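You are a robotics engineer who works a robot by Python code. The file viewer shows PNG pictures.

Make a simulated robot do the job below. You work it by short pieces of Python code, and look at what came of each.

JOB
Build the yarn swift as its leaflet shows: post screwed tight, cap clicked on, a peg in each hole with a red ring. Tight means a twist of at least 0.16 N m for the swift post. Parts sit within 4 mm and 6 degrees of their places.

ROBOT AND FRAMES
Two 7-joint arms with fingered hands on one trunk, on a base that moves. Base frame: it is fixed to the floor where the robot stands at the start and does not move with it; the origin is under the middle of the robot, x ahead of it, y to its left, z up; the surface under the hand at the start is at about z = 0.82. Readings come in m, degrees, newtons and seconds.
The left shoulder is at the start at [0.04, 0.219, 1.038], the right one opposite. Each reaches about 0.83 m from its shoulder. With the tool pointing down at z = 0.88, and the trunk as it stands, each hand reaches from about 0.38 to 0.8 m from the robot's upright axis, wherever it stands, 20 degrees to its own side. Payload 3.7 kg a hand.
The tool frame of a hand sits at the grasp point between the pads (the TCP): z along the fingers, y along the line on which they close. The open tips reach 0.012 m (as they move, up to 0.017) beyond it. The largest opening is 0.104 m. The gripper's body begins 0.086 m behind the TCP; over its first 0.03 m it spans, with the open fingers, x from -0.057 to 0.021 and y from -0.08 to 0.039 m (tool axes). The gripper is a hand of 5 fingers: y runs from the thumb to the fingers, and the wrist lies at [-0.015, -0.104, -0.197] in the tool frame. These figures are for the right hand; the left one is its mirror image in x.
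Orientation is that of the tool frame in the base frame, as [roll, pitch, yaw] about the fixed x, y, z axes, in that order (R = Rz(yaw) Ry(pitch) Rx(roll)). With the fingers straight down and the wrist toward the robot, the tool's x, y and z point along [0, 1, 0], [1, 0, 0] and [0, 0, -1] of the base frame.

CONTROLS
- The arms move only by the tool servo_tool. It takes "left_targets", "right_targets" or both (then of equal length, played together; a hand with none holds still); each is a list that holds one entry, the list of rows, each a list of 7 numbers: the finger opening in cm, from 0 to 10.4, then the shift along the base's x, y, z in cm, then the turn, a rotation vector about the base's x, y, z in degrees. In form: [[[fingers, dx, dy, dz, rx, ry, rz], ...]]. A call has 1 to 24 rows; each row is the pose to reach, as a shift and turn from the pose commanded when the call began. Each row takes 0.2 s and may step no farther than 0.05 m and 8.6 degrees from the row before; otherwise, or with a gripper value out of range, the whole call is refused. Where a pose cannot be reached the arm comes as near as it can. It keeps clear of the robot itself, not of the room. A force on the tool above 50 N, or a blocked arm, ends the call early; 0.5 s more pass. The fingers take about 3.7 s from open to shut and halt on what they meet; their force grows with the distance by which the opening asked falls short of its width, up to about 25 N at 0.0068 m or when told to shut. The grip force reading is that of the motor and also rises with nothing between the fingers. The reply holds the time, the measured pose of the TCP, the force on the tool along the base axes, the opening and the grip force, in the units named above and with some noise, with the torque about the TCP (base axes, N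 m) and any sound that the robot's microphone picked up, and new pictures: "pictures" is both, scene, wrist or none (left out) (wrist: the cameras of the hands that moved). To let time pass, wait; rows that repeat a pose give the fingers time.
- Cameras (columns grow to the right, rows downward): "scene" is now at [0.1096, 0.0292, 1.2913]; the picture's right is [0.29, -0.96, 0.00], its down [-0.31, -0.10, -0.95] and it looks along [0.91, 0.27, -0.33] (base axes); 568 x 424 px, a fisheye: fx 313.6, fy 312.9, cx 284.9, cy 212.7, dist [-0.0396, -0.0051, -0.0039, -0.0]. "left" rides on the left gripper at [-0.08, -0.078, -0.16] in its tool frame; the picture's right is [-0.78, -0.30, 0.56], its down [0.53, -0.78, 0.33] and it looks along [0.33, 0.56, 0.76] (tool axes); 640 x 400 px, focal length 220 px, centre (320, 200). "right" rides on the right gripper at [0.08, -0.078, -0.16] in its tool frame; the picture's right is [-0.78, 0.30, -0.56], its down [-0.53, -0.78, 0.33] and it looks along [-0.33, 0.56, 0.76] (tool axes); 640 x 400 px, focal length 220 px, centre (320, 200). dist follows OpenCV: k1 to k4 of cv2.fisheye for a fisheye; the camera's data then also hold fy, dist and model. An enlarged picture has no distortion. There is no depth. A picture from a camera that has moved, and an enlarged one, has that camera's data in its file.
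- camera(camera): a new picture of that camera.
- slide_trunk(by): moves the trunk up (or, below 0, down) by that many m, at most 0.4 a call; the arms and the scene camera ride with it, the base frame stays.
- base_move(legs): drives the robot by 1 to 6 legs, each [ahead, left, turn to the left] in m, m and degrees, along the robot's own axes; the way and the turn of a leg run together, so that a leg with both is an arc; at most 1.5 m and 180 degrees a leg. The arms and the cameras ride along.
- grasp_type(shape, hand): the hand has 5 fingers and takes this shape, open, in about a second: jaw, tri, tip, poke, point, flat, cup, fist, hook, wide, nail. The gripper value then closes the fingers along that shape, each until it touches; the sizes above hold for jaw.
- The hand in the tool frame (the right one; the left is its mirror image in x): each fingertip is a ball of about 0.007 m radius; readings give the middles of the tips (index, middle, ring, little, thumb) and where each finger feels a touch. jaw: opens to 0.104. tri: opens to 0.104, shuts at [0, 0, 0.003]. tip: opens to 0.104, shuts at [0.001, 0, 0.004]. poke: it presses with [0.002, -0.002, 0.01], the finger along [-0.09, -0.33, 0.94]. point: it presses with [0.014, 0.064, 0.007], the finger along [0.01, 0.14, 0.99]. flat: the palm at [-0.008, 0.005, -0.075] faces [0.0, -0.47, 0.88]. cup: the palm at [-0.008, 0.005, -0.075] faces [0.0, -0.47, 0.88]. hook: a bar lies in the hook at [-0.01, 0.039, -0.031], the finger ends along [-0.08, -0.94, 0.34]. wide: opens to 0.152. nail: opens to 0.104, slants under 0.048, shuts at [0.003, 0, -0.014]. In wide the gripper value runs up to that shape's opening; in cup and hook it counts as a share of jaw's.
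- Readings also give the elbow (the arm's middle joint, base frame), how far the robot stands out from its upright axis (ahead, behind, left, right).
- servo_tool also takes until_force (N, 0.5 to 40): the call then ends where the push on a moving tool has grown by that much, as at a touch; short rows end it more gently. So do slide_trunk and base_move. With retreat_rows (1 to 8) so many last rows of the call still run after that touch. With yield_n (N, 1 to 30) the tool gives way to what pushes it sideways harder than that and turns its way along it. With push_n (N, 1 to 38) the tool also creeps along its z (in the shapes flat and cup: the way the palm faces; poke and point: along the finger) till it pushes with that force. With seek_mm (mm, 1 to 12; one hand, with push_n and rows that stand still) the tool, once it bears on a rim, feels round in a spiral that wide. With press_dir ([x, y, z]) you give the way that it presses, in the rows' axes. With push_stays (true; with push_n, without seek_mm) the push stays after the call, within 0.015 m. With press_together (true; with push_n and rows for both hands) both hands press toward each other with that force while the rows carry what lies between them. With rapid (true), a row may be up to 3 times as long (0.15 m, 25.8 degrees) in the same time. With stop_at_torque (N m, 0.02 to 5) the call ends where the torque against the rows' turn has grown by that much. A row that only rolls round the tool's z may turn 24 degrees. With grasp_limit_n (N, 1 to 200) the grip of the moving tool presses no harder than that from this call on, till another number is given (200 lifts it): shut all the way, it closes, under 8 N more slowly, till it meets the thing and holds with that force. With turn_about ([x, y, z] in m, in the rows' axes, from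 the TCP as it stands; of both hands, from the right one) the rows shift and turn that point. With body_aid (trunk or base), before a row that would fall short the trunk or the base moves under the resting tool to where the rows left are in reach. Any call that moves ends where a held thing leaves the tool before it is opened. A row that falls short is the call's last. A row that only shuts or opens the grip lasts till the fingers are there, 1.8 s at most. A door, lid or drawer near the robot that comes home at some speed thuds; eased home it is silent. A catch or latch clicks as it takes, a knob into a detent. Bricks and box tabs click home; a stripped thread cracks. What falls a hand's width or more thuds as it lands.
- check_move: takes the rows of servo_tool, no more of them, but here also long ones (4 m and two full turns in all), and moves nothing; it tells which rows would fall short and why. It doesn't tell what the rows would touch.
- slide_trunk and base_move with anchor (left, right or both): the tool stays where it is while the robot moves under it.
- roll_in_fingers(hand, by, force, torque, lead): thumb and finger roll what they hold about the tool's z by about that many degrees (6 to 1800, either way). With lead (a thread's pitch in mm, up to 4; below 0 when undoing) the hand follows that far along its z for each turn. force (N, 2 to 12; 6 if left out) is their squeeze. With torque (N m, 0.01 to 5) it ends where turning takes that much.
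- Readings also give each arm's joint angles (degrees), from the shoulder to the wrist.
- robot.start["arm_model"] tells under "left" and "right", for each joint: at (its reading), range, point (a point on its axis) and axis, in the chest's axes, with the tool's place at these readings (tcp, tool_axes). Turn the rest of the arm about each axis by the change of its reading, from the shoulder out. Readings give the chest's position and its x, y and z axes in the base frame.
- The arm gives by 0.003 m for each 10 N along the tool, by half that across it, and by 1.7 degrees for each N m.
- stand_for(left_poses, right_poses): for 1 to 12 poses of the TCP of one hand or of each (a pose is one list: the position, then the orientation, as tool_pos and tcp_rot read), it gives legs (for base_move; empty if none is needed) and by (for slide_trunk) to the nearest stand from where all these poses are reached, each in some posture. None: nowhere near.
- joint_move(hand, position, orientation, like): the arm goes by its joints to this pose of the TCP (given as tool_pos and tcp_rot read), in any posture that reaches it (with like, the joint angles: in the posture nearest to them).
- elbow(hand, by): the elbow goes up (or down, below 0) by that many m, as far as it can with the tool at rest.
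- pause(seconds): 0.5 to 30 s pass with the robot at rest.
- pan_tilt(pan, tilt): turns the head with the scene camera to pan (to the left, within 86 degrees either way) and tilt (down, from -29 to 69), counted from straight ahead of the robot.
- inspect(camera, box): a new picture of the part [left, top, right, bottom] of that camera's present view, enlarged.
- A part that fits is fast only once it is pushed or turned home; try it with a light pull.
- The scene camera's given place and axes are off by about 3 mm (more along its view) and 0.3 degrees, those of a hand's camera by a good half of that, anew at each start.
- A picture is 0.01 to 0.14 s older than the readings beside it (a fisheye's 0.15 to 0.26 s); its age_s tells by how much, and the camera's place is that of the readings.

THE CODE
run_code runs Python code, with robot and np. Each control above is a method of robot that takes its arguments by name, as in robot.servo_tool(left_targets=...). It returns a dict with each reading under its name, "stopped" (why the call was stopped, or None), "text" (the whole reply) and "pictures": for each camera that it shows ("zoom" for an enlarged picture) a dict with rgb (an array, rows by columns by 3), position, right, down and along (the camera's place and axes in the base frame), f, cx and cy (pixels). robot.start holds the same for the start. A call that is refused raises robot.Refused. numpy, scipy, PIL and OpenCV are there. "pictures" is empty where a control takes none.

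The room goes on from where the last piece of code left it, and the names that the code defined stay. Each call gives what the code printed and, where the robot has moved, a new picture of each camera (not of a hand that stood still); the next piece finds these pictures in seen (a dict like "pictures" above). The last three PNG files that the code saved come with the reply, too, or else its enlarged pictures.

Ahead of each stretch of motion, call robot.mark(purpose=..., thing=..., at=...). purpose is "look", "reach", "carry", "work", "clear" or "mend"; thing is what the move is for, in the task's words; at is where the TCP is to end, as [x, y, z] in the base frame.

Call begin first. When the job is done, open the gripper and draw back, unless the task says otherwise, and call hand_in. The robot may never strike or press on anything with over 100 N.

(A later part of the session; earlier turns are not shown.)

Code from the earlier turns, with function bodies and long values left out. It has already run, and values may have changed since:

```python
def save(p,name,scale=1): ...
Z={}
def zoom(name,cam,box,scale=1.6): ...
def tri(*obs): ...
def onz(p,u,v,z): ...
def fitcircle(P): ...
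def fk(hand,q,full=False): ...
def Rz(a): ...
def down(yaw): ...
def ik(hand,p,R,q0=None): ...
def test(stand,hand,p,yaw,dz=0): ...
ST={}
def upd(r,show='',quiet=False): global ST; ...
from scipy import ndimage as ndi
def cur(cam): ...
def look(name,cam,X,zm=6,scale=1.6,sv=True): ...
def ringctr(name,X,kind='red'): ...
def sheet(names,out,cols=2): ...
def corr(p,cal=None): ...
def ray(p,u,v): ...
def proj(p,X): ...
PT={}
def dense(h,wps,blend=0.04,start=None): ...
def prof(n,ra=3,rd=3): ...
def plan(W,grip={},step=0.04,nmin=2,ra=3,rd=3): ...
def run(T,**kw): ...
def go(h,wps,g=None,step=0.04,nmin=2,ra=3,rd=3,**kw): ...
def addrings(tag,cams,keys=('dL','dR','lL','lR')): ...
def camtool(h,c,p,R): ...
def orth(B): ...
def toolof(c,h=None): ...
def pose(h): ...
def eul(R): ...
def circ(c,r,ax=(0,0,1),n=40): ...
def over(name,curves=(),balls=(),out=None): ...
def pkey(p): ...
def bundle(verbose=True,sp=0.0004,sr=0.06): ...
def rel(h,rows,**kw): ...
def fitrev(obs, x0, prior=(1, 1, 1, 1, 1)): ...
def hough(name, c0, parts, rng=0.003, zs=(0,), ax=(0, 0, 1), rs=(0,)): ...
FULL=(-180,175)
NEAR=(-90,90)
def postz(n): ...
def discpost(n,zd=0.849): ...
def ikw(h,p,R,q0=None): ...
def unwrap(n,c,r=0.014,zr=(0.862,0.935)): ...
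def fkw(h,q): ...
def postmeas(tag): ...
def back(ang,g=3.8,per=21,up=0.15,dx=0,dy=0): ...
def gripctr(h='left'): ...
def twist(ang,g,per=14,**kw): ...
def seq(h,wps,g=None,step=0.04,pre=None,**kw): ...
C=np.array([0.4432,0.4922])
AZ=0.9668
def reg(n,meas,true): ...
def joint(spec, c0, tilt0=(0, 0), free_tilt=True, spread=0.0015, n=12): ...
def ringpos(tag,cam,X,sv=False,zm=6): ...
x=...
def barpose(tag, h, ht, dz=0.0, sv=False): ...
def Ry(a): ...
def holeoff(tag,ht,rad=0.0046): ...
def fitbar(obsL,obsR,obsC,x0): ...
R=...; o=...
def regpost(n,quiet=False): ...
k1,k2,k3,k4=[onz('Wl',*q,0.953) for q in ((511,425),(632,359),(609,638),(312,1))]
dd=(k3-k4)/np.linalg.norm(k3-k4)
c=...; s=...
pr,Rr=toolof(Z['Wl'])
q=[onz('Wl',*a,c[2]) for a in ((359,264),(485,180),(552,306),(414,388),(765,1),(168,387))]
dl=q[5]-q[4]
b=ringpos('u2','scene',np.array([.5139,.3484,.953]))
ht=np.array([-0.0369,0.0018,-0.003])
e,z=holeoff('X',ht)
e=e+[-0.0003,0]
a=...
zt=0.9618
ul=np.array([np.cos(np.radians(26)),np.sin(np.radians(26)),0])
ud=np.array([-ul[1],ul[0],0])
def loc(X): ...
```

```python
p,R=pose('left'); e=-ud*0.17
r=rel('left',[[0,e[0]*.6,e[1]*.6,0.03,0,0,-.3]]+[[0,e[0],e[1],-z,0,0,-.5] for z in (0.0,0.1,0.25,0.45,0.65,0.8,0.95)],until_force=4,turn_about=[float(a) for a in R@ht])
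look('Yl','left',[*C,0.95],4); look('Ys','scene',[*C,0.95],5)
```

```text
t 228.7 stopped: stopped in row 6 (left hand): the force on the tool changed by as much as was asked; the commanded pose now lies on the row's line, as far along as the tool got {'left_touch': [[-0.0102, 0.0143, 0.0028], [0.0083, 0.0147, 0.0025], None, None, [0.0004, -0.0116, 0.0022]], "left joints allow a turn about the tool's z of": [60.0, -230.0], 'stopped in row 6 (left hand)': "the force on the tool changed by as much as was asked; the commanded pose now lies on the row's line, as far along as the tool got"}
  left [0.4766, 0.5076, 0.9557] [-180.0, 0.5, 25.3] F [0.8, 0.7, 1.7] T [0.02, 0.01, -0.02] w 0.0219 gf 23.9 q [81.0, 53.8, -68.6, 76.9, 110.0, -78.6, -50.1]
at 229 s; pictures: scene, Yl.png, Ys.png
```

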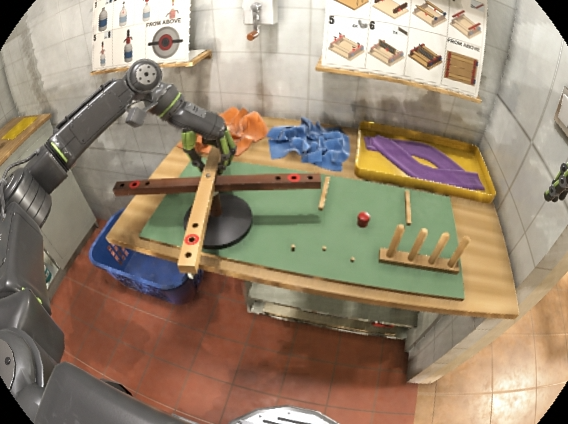

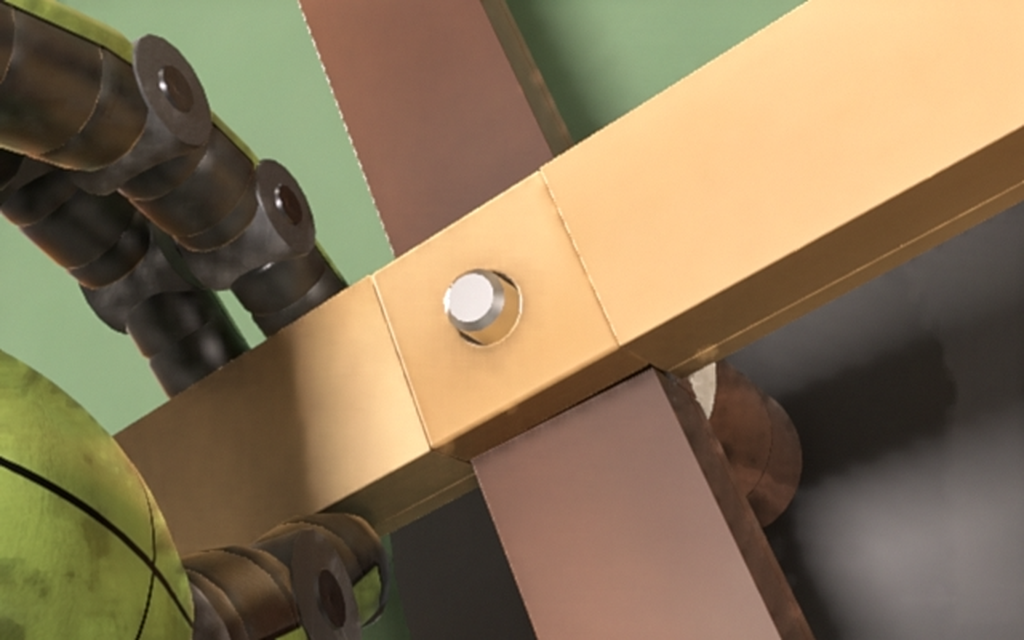

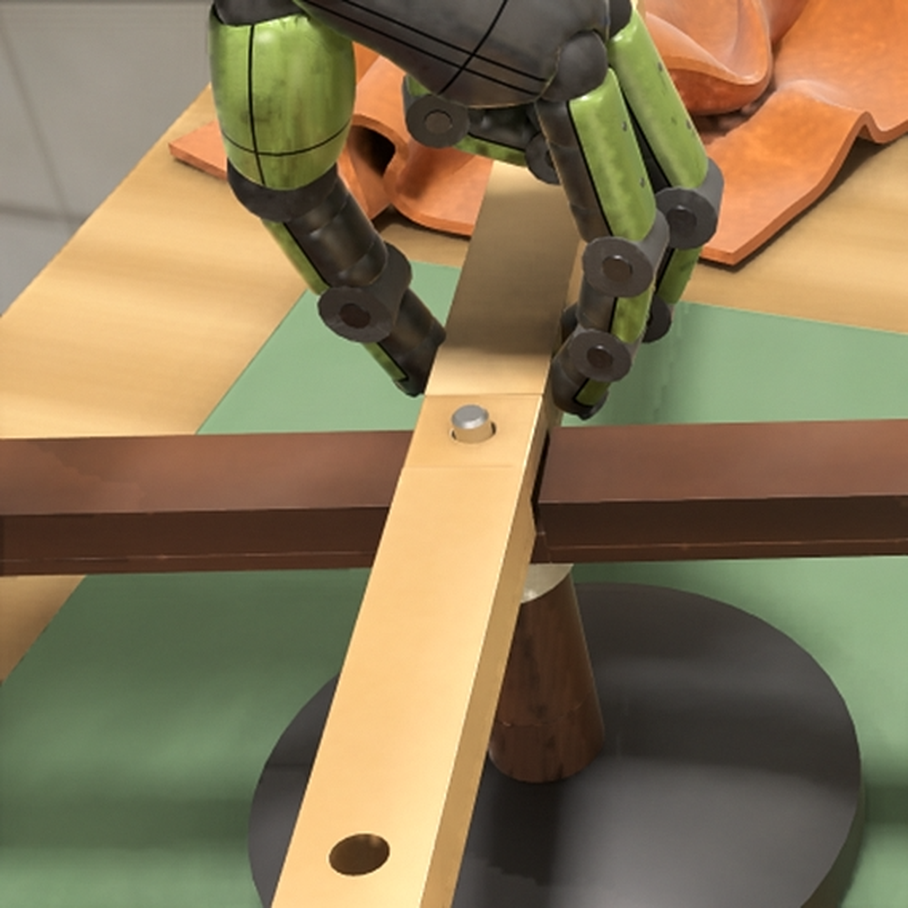

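```python
def ringctr(name,X,kind='red'):
    p=Z[name]; im=p['rgb'].astype(float); s=p['scale']; u,v=(proj(p,X)+0.5)/s-0.5
    m=(im[...,0]-im[...,1]>85)&(im[...,0]>2.0*im[...,1])&(im[...,1]-im[...,2]<25)
    m=ndi.binary_fill_holes(ndi.binary_closing(m)); L,n=ndi.label(m)
    if not(0<=v<m.shape[0] and 0<=u<m.shape[1]): return None
    l=L[int(v),int(u)]
    if l==0: return None
    yy,xx=np.nonzero(L==l)
    if yy.min()<2 or xx.min()<2 or yy.max()>m.shape[0]-3 or xx.max()>m.shape[1]-3: return None
    return ((xx.mean()+0.5)*s-0.5,(yy.mean()+0.5)*s-0.5)
sc=cur('scene'); 
g=onz(sc,191,239,0.968)
look('n1','scene',g,5,sv=False); look('n2','left',g,3,sv=False); print(ringctr('n1',g),ringctr('n2',g))
try:
    xn=tri(('n1',*ringctr('n1',g)),('n2',*ringctr('n2',g))); print('light near ring',xn,np.degrees(np.arctan2(*(C-xn[0][:2])[::-1])))
except Exception as ex: print(ex)
a=ringpos('u1','scene',onz(sc,133,184,.953)); b=ringpos('u2','scene',onz(sc,295,178,.953)); print(a,b)
if a is not None and b is not None: print((a+b)/2,np.degrees(np.arctan2(-(a-b)[0],(a-b)[1])))
look('Yz','left',[*C,0.955],7); look('Yzs','scene',[*C,0.953],12); save(Z['n2'],'n2.png',1.6)
```

```text
(np.float64(499.322659022659), np.float64(442.19571389571394)) None
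Value after * must be an iterable, not NoneType
[0.3806 0.6393 0.953 ] [0.505  0.3438 0.953 ]
[0.4428 0.4915 0.953 ] 22.82892073090961
at 229 s; pictures: Yz.png, Yzs.png, n2.png
```

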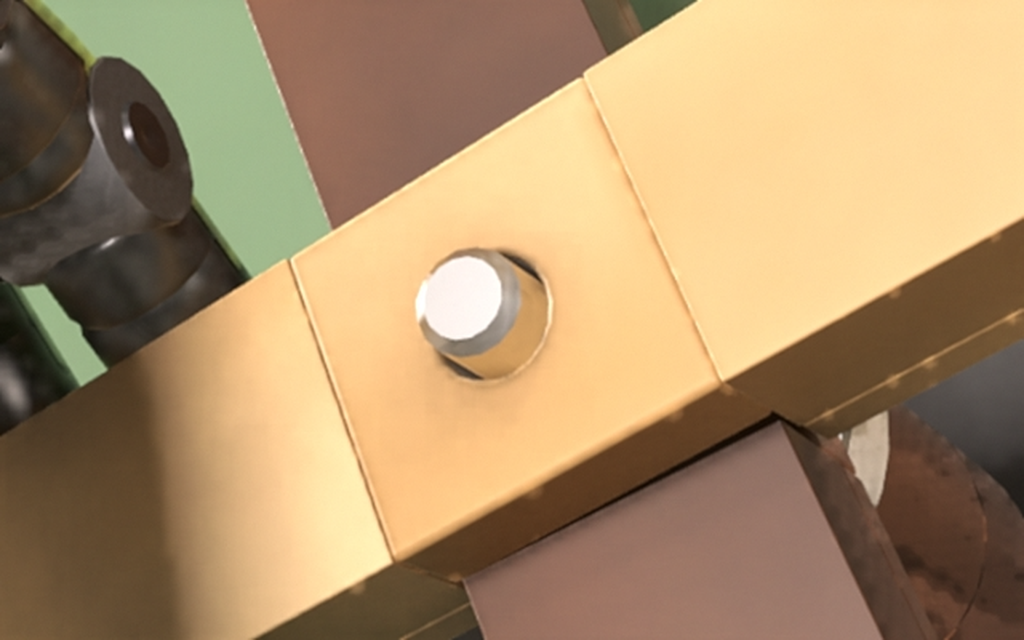

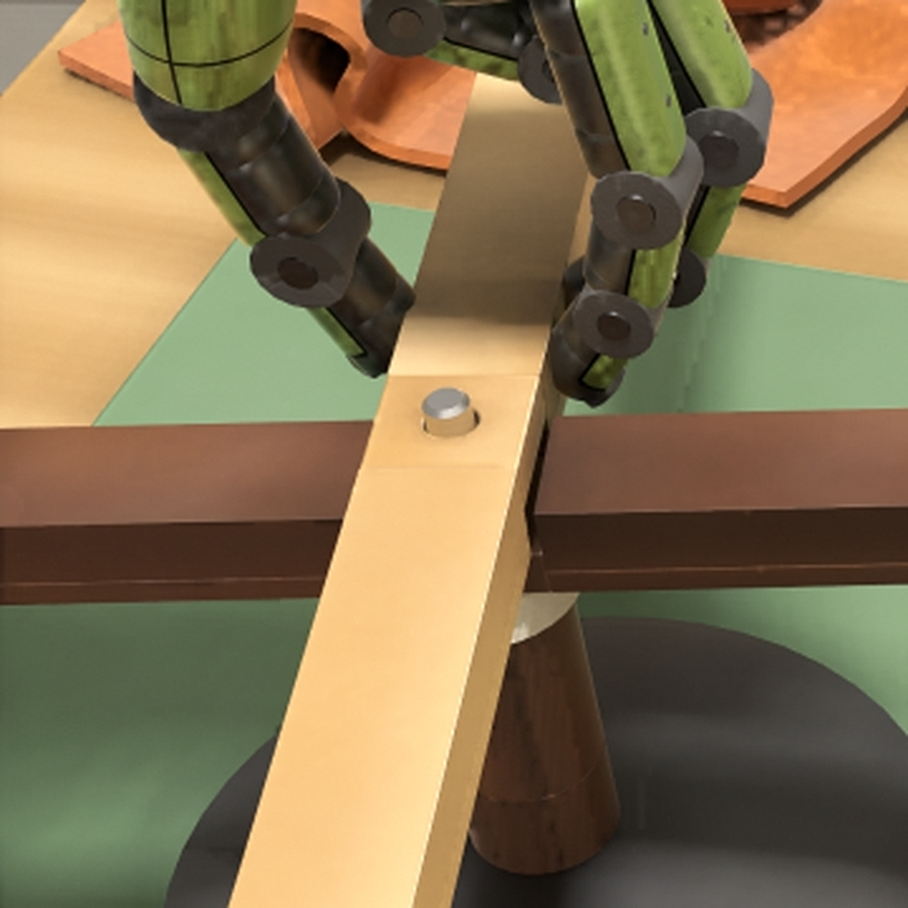

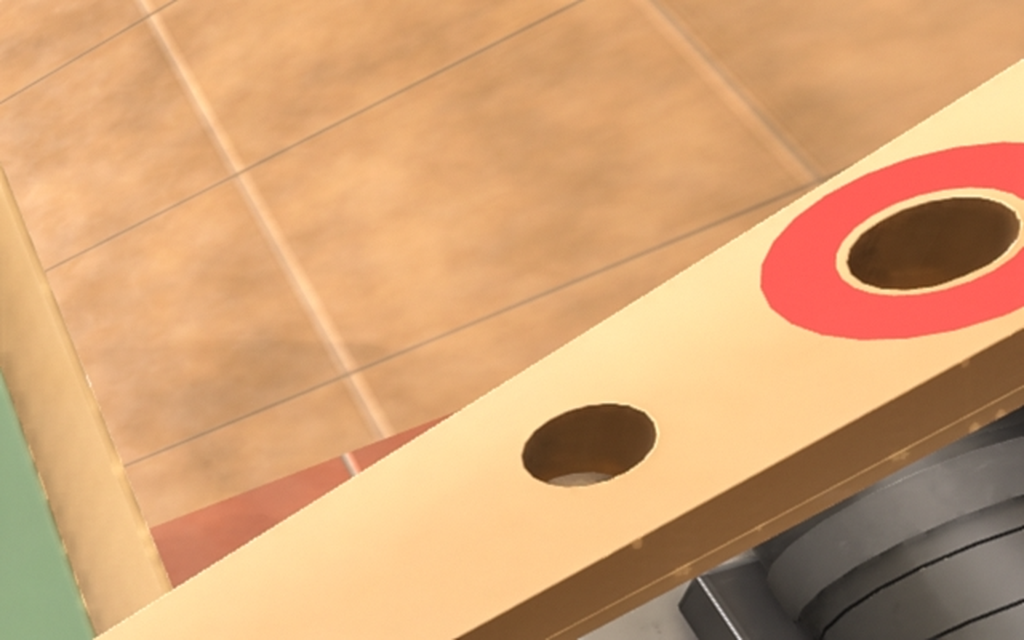

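```python
xn=tri(('n1',499,442),('n2',931,243))[0]; yl=np.degrees(np.arctan2(*(C-xn[:2])[::-1])); print(xn,yl)
for n,uv in (('Yz',(463,297)),('Yzs',(446,400))):
    a=hough(n,onz(n,*uv,AZ),[(0,.003,FULL)],rng=0.0006)[0]; print(n,'axle',a); reg(n,a,C)
ul=np.array([np.cos(np.radians(22.8)),np.sin(np.radians(22.8)),0]); ud=np.array([-ul[1],ul[0],0])
print('light top corners',[loc(onz('Yz',*q[:2],q[2])) for q in ((289,258,.962),(582,75,.9633),(722,381,.9633),(394,561,.962))],'hole',loc(hough('Yz',[*C,.9627],[(0,.0046,(-120,120))],rng=0.002)[0]))
print('light mid corners',[loc(onz('Yz',*q[:2],q[2])) for q in ((462,579,.953),(774,411,.9543))])
print('dark corners',[loc(onz('Yz',*q,.953)) for q in ((464,578),(779,420),(488,638),(880,638),(246,1),(331,228),(582,1),(607,52))])
print('scene light top',[loc(onz('Yzs',*q[:2],q[2])) for q in ((387,377,.962),(540,375,.962),(361,467,.9633),(517,466,.9633))],'hole',loc(hough('Yzs',[*C,.9627],[(0,.0046,(-120,120))],rng=0.002)[0]))
print('scene dark right corners',[loc(onz('Yzs',*q,.953)) for q in ((550,418),(534,515))],'light mid',[loc(onz('Yzs',*q[:2],q[2])) for q in ((546,419,.953),(524,512,.9543))])
p,R=pose('left'); print(p,eul(R),R.T@(xn-p))
```

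```text
[0.2947 0.4314 0.9721] 22.285038049494553
Yz axle [0.4417 0.4937 0.9668]
Yzs axle [0.4433 0.4928 0.9668]
light top corners [array([ 12.8, -12.3]), array([-13.4, -12.5]), array([-13.2,  12.8]), array([13.3, 12.9])] hole [0.  0.2]
light mid corners [array([12.2, 12.9]), array([-13.7,  12.7])]
dark corners [array([12.1, 12.9]), array([-13.5,  13. ]), array([12. , 17.7]), array([-13.3,  29.3]), array([ 11.9, -40.9]), array([ 12. , -17.8]), array([-13.6, -24.1]), array([-13.7, -19.1])]
scene light top [array([12.2, 12.4]), array([ 11.9, -13.7]), array([-13.2,  12.5]), array([-13.8, -13.3])] hole [-1.1 -0.6]
scene dark right corners [array([ 11.3, -14. ]), array([-14.3, -14.5])] light mid [array([ 11.1, -13.4]), array([-15. , -13.1])]
[0.4751 0.5083 0.955 ] [-179.93    0.43   25.38] [-0.196  -0.0078 -0.0156]
at 229 s; pictures: none, as the robot has not moved
```

```python
robot.mark(purpose='mend',thing='light arm',at=[0.476,0.508,0.949])
r=rel('left',[[0,0,0,.15],[0,0,0,.35]])
p,R=pose('left'); print(p,eul(R))
def lightstate(tag):
    sc=cur('scene'); p,R=pose('left')
    look(tag+'l','left',[*C,0.955],7); look(tag+'s','scene',[*C,0.953],6)
    for n in (tag+'l',tag+'s'):
        a=hough(n,[*C,AZ],[(0,.003,FULL),(-.001,.004,FULL)],rng=0.003); reg(n,a[0],C)
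        print(n,a,'hole',loc(hough(n,[*C,(p+R@ht)[2]+0.0005],[(0,.0046,(-120,120))],rng=0.0015)[0]))
    a=ringpos('u1','scene',np.array([0.3806,0.6393,0.953])); b=ringpos('u2','scene',np.array([0.505,0.3438,0.953]))
    print('dark',loc((a+b)/2),np.degrees(np.arctan2(-(a-b)[0],(a-b)[1])))
    look('n1','scene',xn,5,sv=False); look('n2','left',xn+[-.03,-.01,0],4)
    x=tri(('n1',*ringctr('n1',xn)),('n2',*ringctr('n2',xn-[0,0,.004])))[0]; print('light',x,np.degrees(np.arctan2(*(C-x[:2])[::-1])))
lightstate('Z')
```

```text
t 229.6 stopped: None {'left_touch': [[-0.0087, 0.0145, 0.004], [0.009, 0.014, 0.0028], None, None, [-0.001, -0.0119, 0.0018]], "left joints allow a turn about the tool's z of": [60.0, -230.0]}
  left [0.4754, 0.5086, 0.9554] [-180.0, 0.5, 25.4] F [1.6, 1.3, -0.4] T [0.04, -0.03, 0.02] w 0.022 gf 24.4 q [81.0, 54.0, -68.5, 77.0, 110.1, -78.8, -50.1]
[0.4755 0.5083 0.957 ] [-179.89    0.42   25.48]
Zl (array([0.4431, 0.4922, 0.9668]), 6.36, 0.0) hole [-0.1 -0.6]
Zs (array([0.443 , 0.4927, 0.9668]), 4.829, 0.0) hole [0.5 0.1]
dark [-0.8 -0.4] 24.474940253693514
n2 out of view 714.9347559298761 17.9046173129546
Traceback (most recent call last):
  File "code68", line 15, in <module>
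    lightstate('Z')
    ~~~~~~~~~~^^^^^
  File "code68", line 14, in lightstate
    x=tri(('n1',*ringctr('n1',xn)),('n2',*ringctr('n2',xn-[0,0,.004])))[0]; print('light',x,np.degrees(np.arctan2(*(C-x[:2])[::-1])))
                                   ^^^^^^^^^^^^^^^^^^^^^^^^^^^^^^^^^^^
TypeError: Value after * must be an iterable, not NoneType
at 230 s; pictures: scene, Zl.png, Zs.png
```

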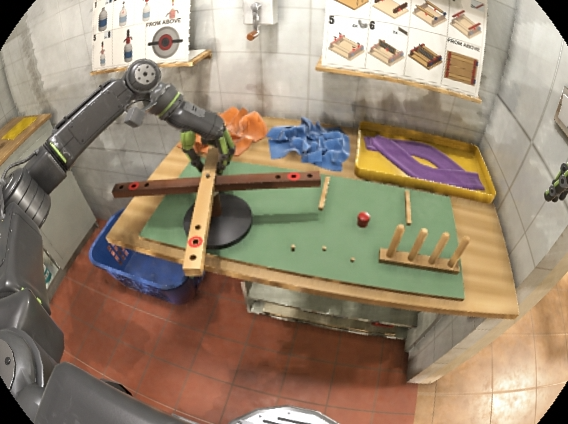

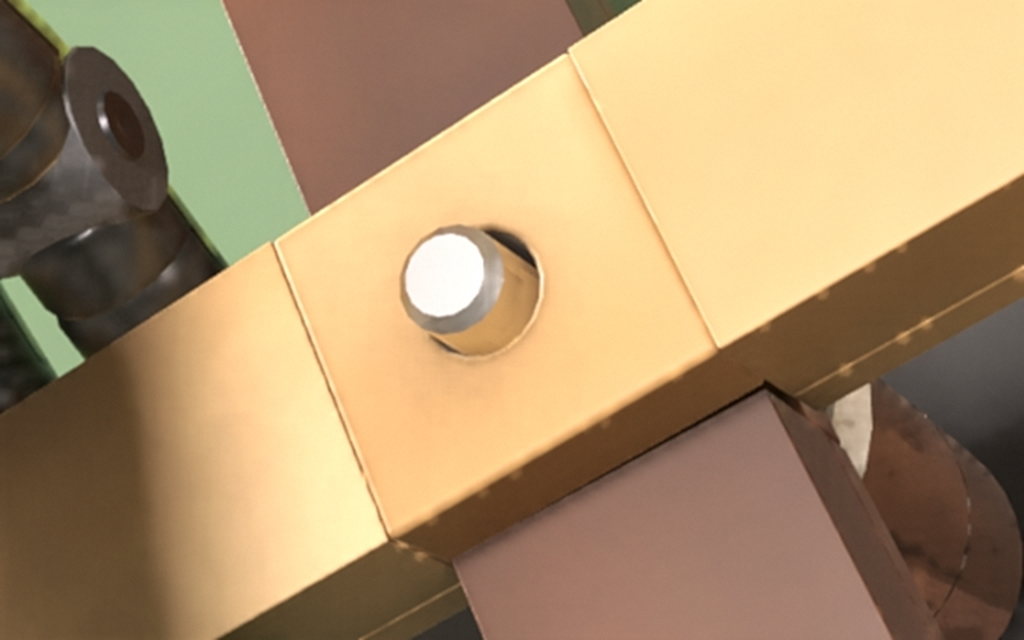

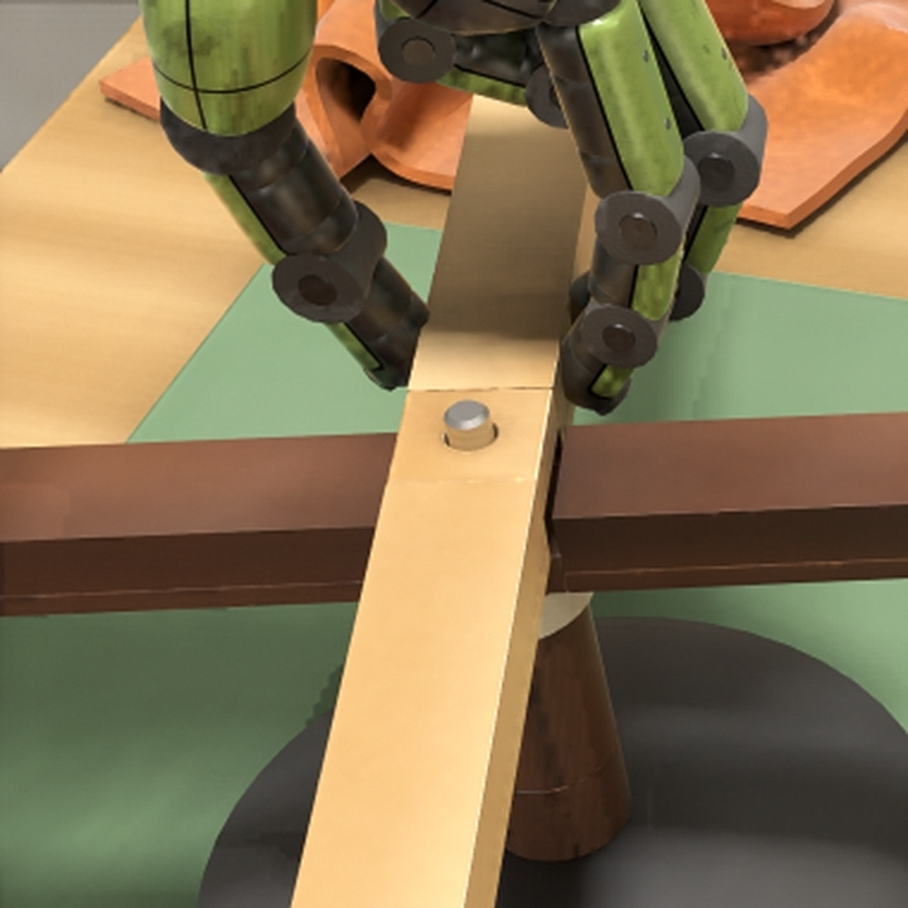

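```python
def lightdir():
    sc=cur('scene'); p,R=pose('left'); g=np.r_[C,(p+R@ht)[2]+0.002]-0.16*np.array([np.cos(np.radians(24.6)),np.sin(np.radians(24.6)),0])
    look('n1','scene',g,5,sv=False); zoom('n2','left',[520,10,640,110])
    c2=None
    for dz in (0,-.003,.003,-.006,.006):
        c2=c2 or ringctr('n2',g+[0,0,dz])
    x=tri(('n1',*ringctr('n1',g)),('n2',*c2))[0]; print('light ring',x,np.degrees(np.arctan2(*(C-x[:2])[::-1])),R.T@(x-p)); return x
x=lightdir()
ul=np.array([np.cos(np.radians(24.5)),np.sin(np.radians(24.5)),0]); ud=np.array([-ul[1],ul[0],0])
for zt in (.9615,.962,.9625):
    print(zt,'light top',[loc(onz('Zl',*q,zt)) for q in ((273,241),(567,51),(719,348),(389,539))],'mid',[loc(onz('Zl',*q,zt-.009)) for q in ((452,559),(765,380))],'bottom near',loc(onz('Zl',822,411,zt-.018)))
print('dark',[loc(onz('Zl',*q,.953)) for q in ((453,560),(769,388),(483,638),(887,638))])
```

```text
n2 4.00 times;  (400, 640, 3)
light ring [0.2965 0.4253 0.9682] 24.531833248020135 [-0.1974 -0.0021 -0.0098]
0.9615 light top [array([ 12.7, -12.5]), array([-13.7, -13.3]), array([-13.8,  12.4]), array([13. , 12.9])] mid [array([12.3, 12.9]), array([-13.9,  12.3])] bottom near [-14.9  12.8]
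0.962 light top [array([ 12.6, -12.3]), array([-13.8, -13. ]), array([-13.9,  12.6]), array([12.8, 13.1])] mid [array([12.2, 13.1]), array([-14. ,  12.5])] bottom near [-15.  13.]
0.9625 light top [array([ 12.4, -12. ]), array([-13.9, -12.7]), array([-13.9,  12.8]), array([12.6, 13.3])] mid [array([12. , 13.3]), array([-14.1,  12.7])] bottom near [-15.   13.2]
dark [array([12.1, 13.2]), array([-14. ,  13.1]), array([12.3, 19.3]), array([-13.3,  31.9])]
at 230 s; pictures: n2.png
```

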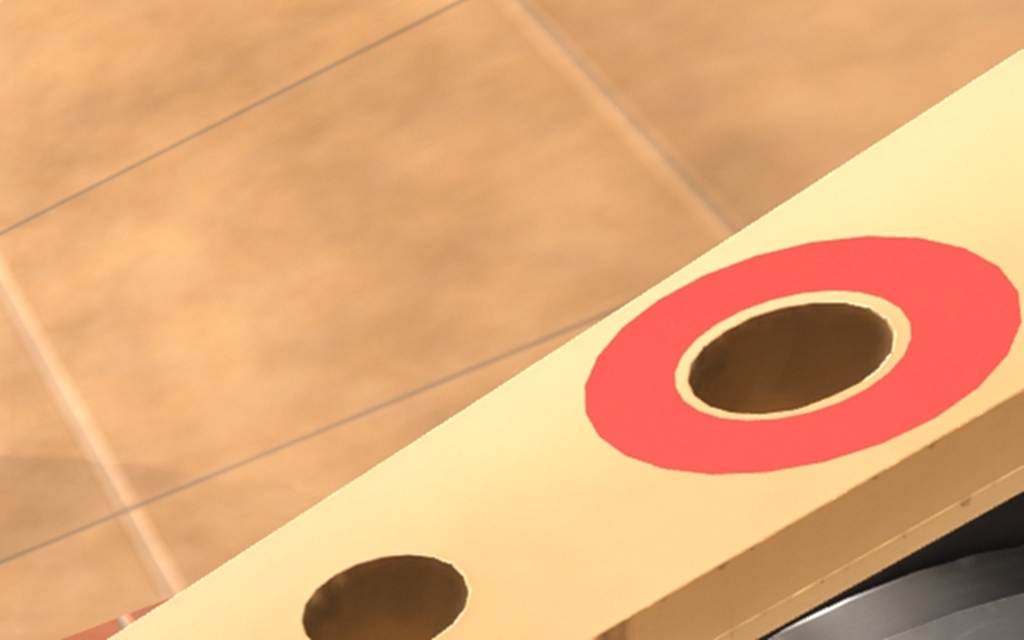

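```python
p,R=pose('left'); e=ul*0.08-ud*0.03; w=-ud*0.8
r=rel('left',[[0,e[0]*.3,e[1]*.3,.12,w[0]*.5,w[1]*.5],[0,e[0],e[1],.2,w[0],w[1]]],turn_about=[float(a) for a in R@ht])
p,R=pose('left'); print(p,eul(R))
x=lightdir()
a=ringpos('u1','scene',np.array([0.3766,0.6373,0.953])); b=ringpos('u2','scene',np.array([0.509,0.3458,0.953]))
print('dark',loc((a+b)/2),np.degrees(np.arctan2(-(a-b)[0],(a-b)[1])))
look('Zl','left',[*C,0.955],7); look('Zs','scene',[*C,0.953],6)
```

```text
t 230.2 stopped: None {'left_touch': [[-0.0089, 0.0145, 0.0042], [0.0089, 0.0133, 0.0034], None, None, [0.0, -0.0129, 0.0025]], "left joints allow a turn about the tool's z of": [70.0, -230.0]}
  left [0.4746, 0.5085, 0.958] [180.0, 0.0, 25.5] F [0.5, 0.7, -1.4] T [-0.03, -0.04, -0.02] w 0.0219 gf 23.9 q [81.1, 54.2, -68.4, 77.5, 109.8, -78.5, -50.0]
[0.4752 0.5094 0.9584] [-179.86   -0.     25.33]
n2 4.00 times;  (400, 640, 3)
light ring [0.2967 0.4256 0.9619] 24.45438431238711 [-0.1972 -0.0006 -0.0035]
dark [-0.7 -0.2] 24.481129778195093
at 230 s; pictures: scene, n2.png, Zl.png, Zs.png
```

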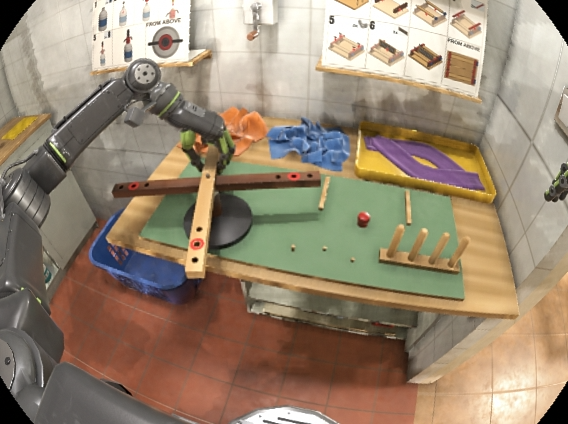

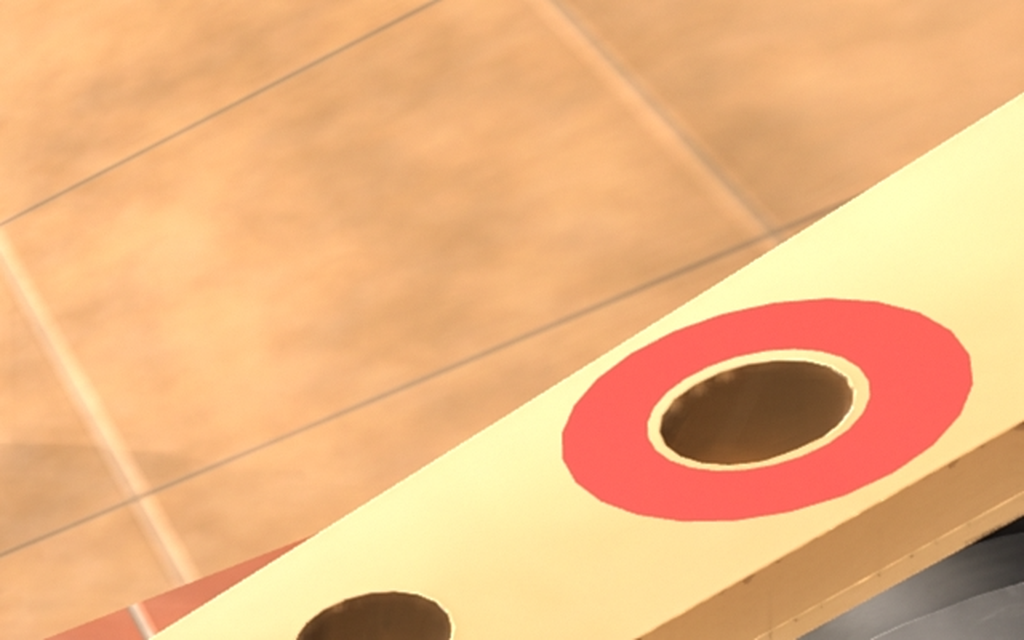

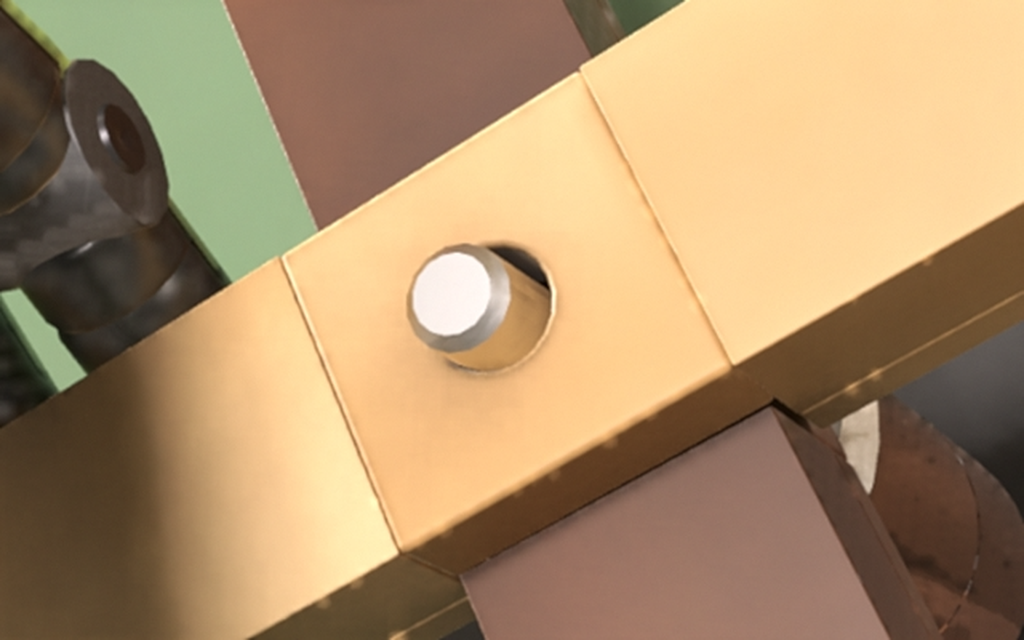

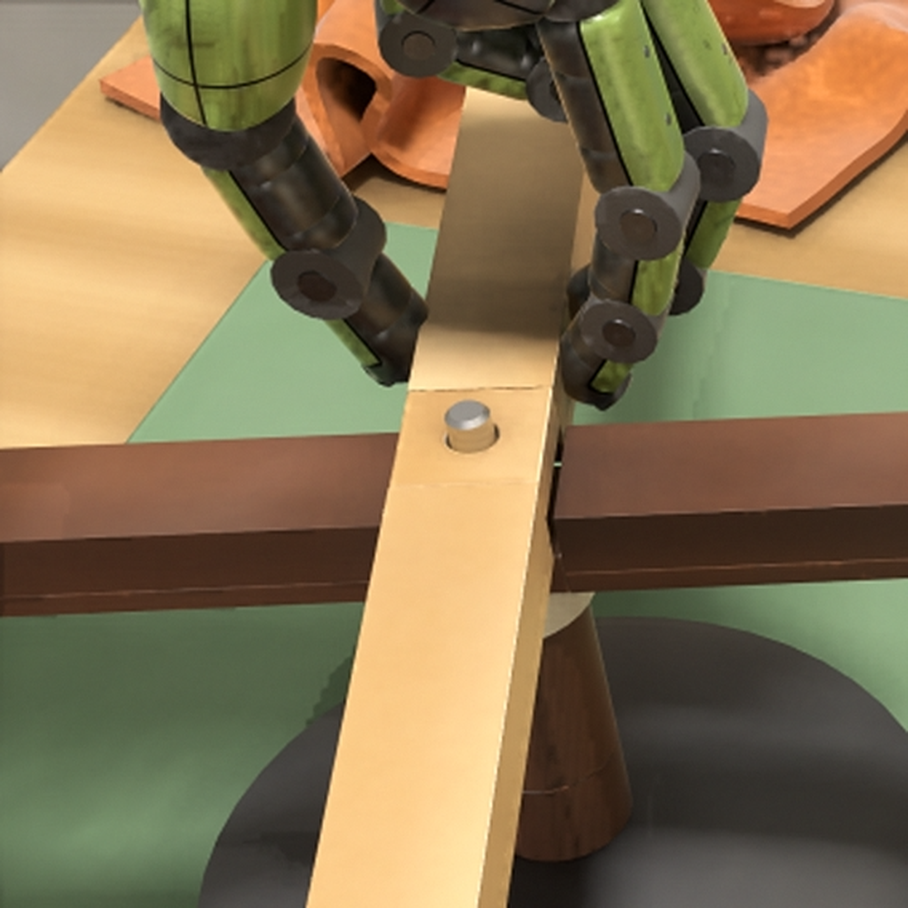

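```python
robot.mark(purpose='carry',thing='light arm',at=[0.475,0.509,0.949])
r=rel('left',[[0,0.02,0,-z] for z in (0.1,0.25,0.45,0.65,0.8,0.92)],until_force=4)
p,R=pose('left'); print(p,eul(R))
look('Zl','left',[*C,0.955],5); look('Zs','scene',[*C,0.953],6)
```

```text
t 231.8 stopped: None {'left_touch': [[-0.0101, 0.0145, 0.0031], [0.0089, 0.0142, 0.0035], None, None, [-0.0011, -0.0126, 0.0016]], "left joints allow a turn about the tool's z of": [70.0, -230.0]}
  left [0.4751, 0.5077, 0.9511] [179.9, 0.0, 25.4] F [1.5, 1.2, 0.5] T [0.06, -0.05, -0.03] w 0.0213 gf 24.0 q [80.2, 54.2, -68.3, 77.7, 109.6, -77.8, -50.4]
[0.4758 0.508  0.952 ] [-179.99   -0.1    25.37]
at 232 s; pictures: scene, left, Zl.png, Zs.png
```

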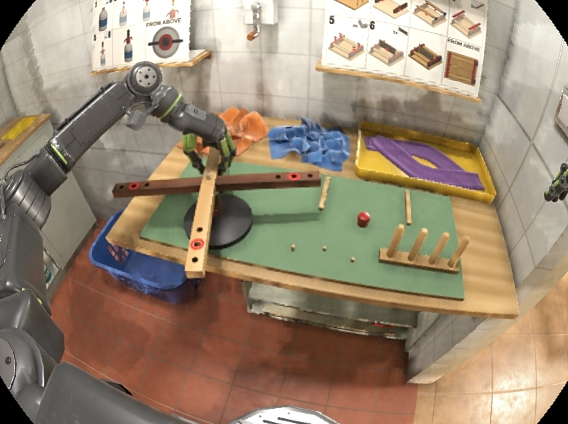

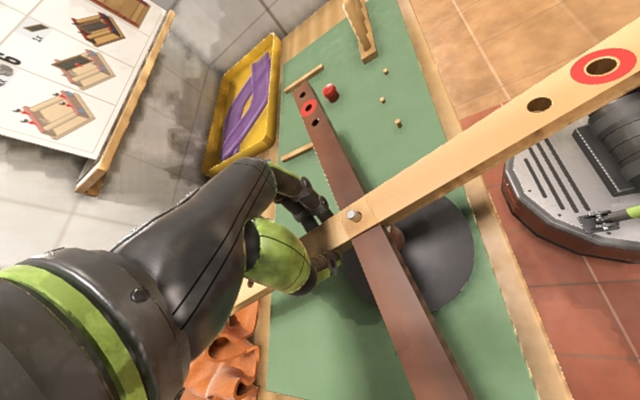

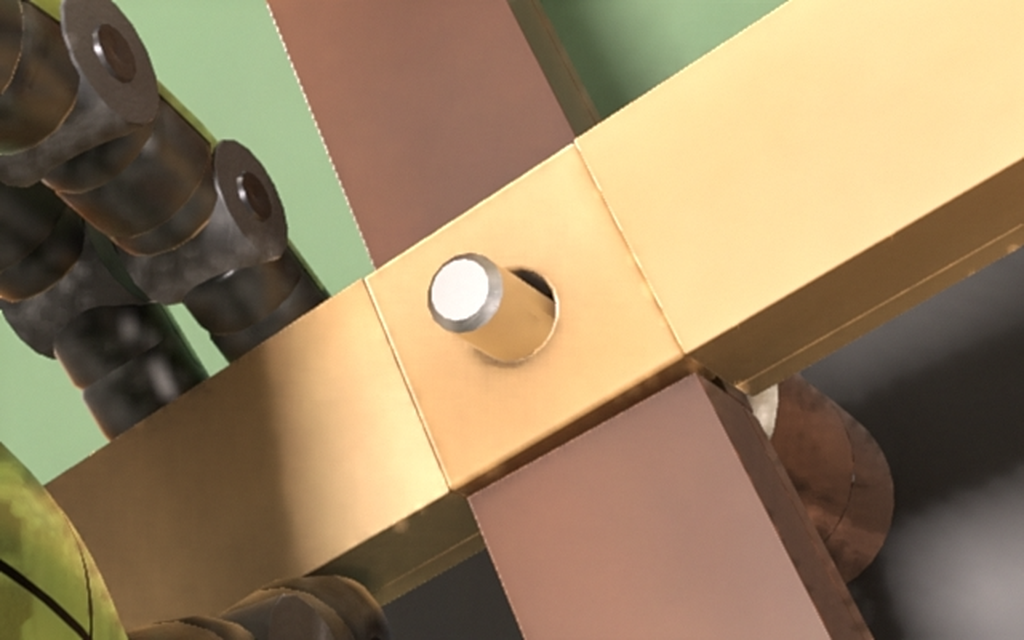

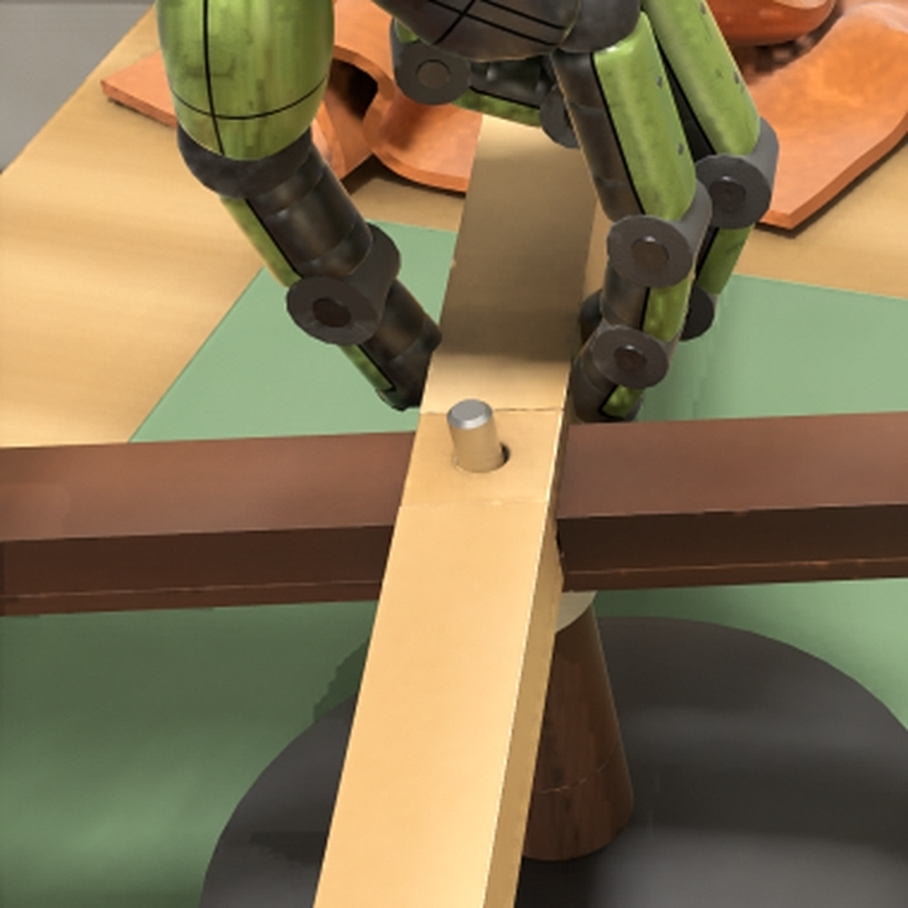

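```python
K=PT['cap'].copy(); print(K)
look('cap','scene',K,6,sv=False)
top=hough('cap',K,[(0,.012,FULL)],rng=0.003,rs=np.arange(-.001,.0011,.00025)); print('top',top)
for r0,z0 in ((.0138,.852),(.012,.845),(.012,.833)):
    print(hough('cap',[*top[0][:2],z0],[(0,r0,(-100,100))],rng=0.0001,zs=np.arange(-.003,.0031,.0005),rs=np.arange(-.0005,.0006,.00025)))
ch=np.array(ST['chest position']); ST['chest position']=list(ch+[0,0,0.1])
for nm,pp,yaw in [('peg1',[.476,.131,.895],-20),('peg4',[.492,-.003,.895],-20),('peg4',[.492,-.003,.895],-30),('near',[.297,.426,1.0],-50),('near',[.297,.426,1.0],-75),('far',[.589,.559,1.0],-45),('left',[.377,.638,1.0],-40),('right',[.51,.347,1.0],-60)]:
    q,e,mg=ikw('left',pp,down(yaw)); print(nm,yaw,np.round(q),round(e,1),round(mg),fkw('left',q)[2][3])
ST['chest position']=list(ch)
r=rel('left',[[0,0.04,0.02,-.12],[0,0.05,0.02,-.22]],until_force=4)
p,R=pose('left'); K[:2]=top[0][:2]; Rc=down(-35)
robot.mark(purpose='reach',thing='cap',at=[float(K[0]),float(K[1]),0.856])
T=seq('left',[(p+[0,0,0.065],None,0.02),(K+[-0.005,0.015,0.155],Rc,0.05),(K+[0,0,0.022],Rc)],g=4.4,step=0.038,pre=4.4,ra=3,rd=4)
```

```text
[0.5487 0.2009 0.8589]
top (array([0.5494, 0.2007, 0.8589]), 6.198, 0.0)
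(array([0.5497, 0.2006, 0.851 ]), 3.811, 0.0)
(array([0.5494, 0.2004, 0.847 ]), 3.107, 0.0005)
(array([0.5497, 0.2005, 0.834 ]), 4.489, 0.0)
peg1 -20 [ 66.   9. -85.  90.  36. -70.  58.] 0.0 32 [0.2781 0.455  1.0934]
peg4 -20 [ 68. -16. -87.  61.  37. -66.  58.] 0.0 7 [0.2837 0.3161 1.1106]
peg4 -30 [ 68. -14. -86.  62.  41. -60.  46.] 0.0 9 [0.286  0.3281 1.1094]
near -50 [ 48.  80. -51. 133.  88. -56.  -7.] 0.0 11 [0.0164 0.7036 1.1831]
near -75 [ 54.  74. -54. 124. 106. -66. -40.] 0.0 20 [0.0451 0.6984 1.1697]
far -45 [ 77.  34. -55.  38.  91. -75. -55.] 0.0 36 [0.2397 0.5839 1.1687]
left -40 [ 35.  77. -29.  92. 104. -68. -42.] 0.0 47 [0.0152 0.7011 1.1657]
right -60 [ 73.  37. -67.  84.  91. -67. -26.] 0.0 48 [0.224  0.5969 1.1502]
t 232.5 stopped: None {'left_touch': [[-0.0094, 0.0127, 0.0042], [0.0088, 0.0132, 0.0034], None, None, [-0.0005, -0.0134, 0.0031]], "left joints allow a turn about the tool's z of": [70.0, -230.0]}
  left [0.4766, 0.5083, 0.9484] [-179.9, -0.1, 25.4] F [-0.2, 2.2, 0.9] T [0.03, -0.01, -0.04] w 0.0213 gf 24.4 q [80.0, 54.0, -68.4, 77.2, 109.5, -77.8, -50.8]
at 233 s; pictures: scene, 544_zoom.png
```

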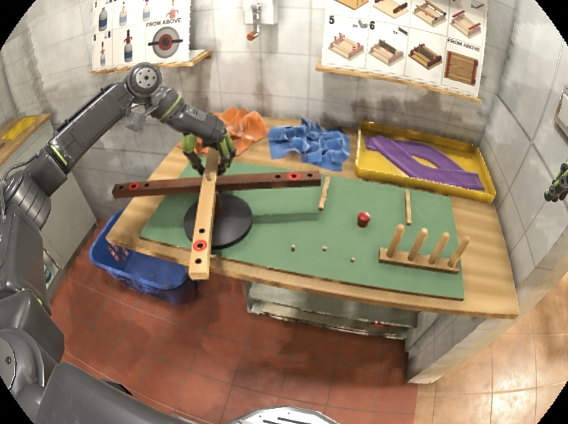

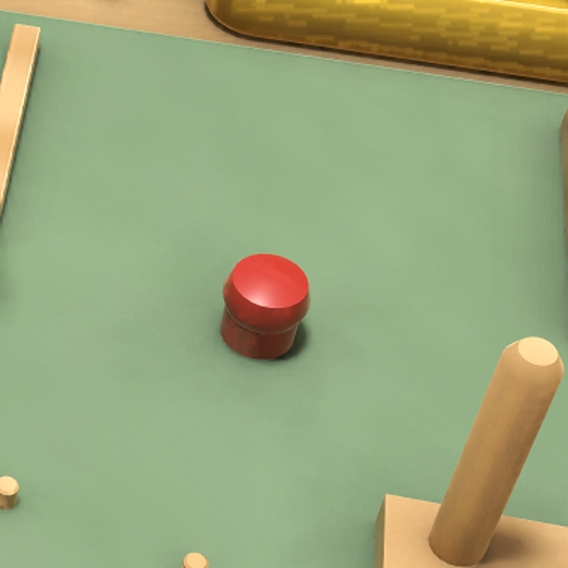

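```python
robot.mark(purpose='clear',thing='light arm',at=[0.476,0.508,1.04])
r=rel('left',[[4.4,0,0,0]])
r=upd(robot.slide_trunk(by=0.095),'l')
Rc=down(-10)
robot.mark(purpose='reach',thing='cap',at=[float(K[0]),float(K[1]),0.855])
T=seq('left',[(K+[0,0.0,0.16],Rc,0.045),(K+[0,0,0.022],Rc)],g=4.4,step=0.038,ra=3,rd=4); ck=robot.check_move(**T)['text']; print(ck[:100])
r=run(T); print(r['left_elbow'],r['chest position'])
p,R=pose('left'); print(p,eul(R))
look('Al','left',K,4); look('As','scene',[*C,0.953],5)
d=hough('Al',K,[(0,.012,FULL)],rng=0.005); print(d,R.T@(d[0]-p))
d2=hough('Al',K,[(0,.012,FULL),(-.0255,.012,NEAR)],rng=0.005,zs=np.arange(-.003,.0031,.0005)); print(d2,R.T@(d2[0]-p))
```

```text
t 233.8 stopped: None {'left_mean force': [-0.08, 0.31, 0.22], 'right_mean force': [0.01, -0.01, -0.02], "left joints allow a turn about the tool's z of": [70.0, -230.0]}
  left [0.4765, 0.5071, 0.9474] [-179.9, 0.0, 25.5] F [-0.3, 0.2, -0.4] T [-0.01, 0.0, -0.01] w 0.0444 gf 0.1 q [79.9, 53.9, -68.4, 77.1, 109.5, -77.6, -50.7]
t 235.6 stopped: None {}
  left [0.4778, 0.5084, 1.0425] [-179.9, 0.0, 25.4] F [-0.2, -0.5, 0.8] T [0.02, 0.0, 0.02] w 0.0444 gf 0.2 q [80.5, 54.1, -69.2, 77.3, 109.9, -77.4, -50.7]
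every row is in reach
left fingertips at the last pose, as now bent (base frame): [[0.577, 0.187, 0.
t 239.6 stopped: None {"left joints allow a turn about the tool's z of": [90.0, -80.0]}
  left [0.5511, 0.2023, 0.8798] [-179.8, -0.4, 79.8] F [0.1, 0.1, 0.0] T [0.03, 0.01, 0.02] w 0.0446 gf 0.0 q [74.0, 12.4, -91.6, 78.0, 43.7, -60.3, 60.1]
[0.29, 0.4766, 1.1269] [-0.0165, 0.1671, 1.2132]
[0.551  0.2019 0.8815] [-179.61   -0.43   79.68]
(array([0.5495, 0.2013, 0.8589]), 3.438, 0.0) [-0.001  -0.0012  0.0226]
(array([0.5505, 0.202 , 0.8569]), 3.742, 0.0) [-0.0001 -0.0004  0.0246]
at 240 s; pictures: scene, right, left, Al.png, As.png
```

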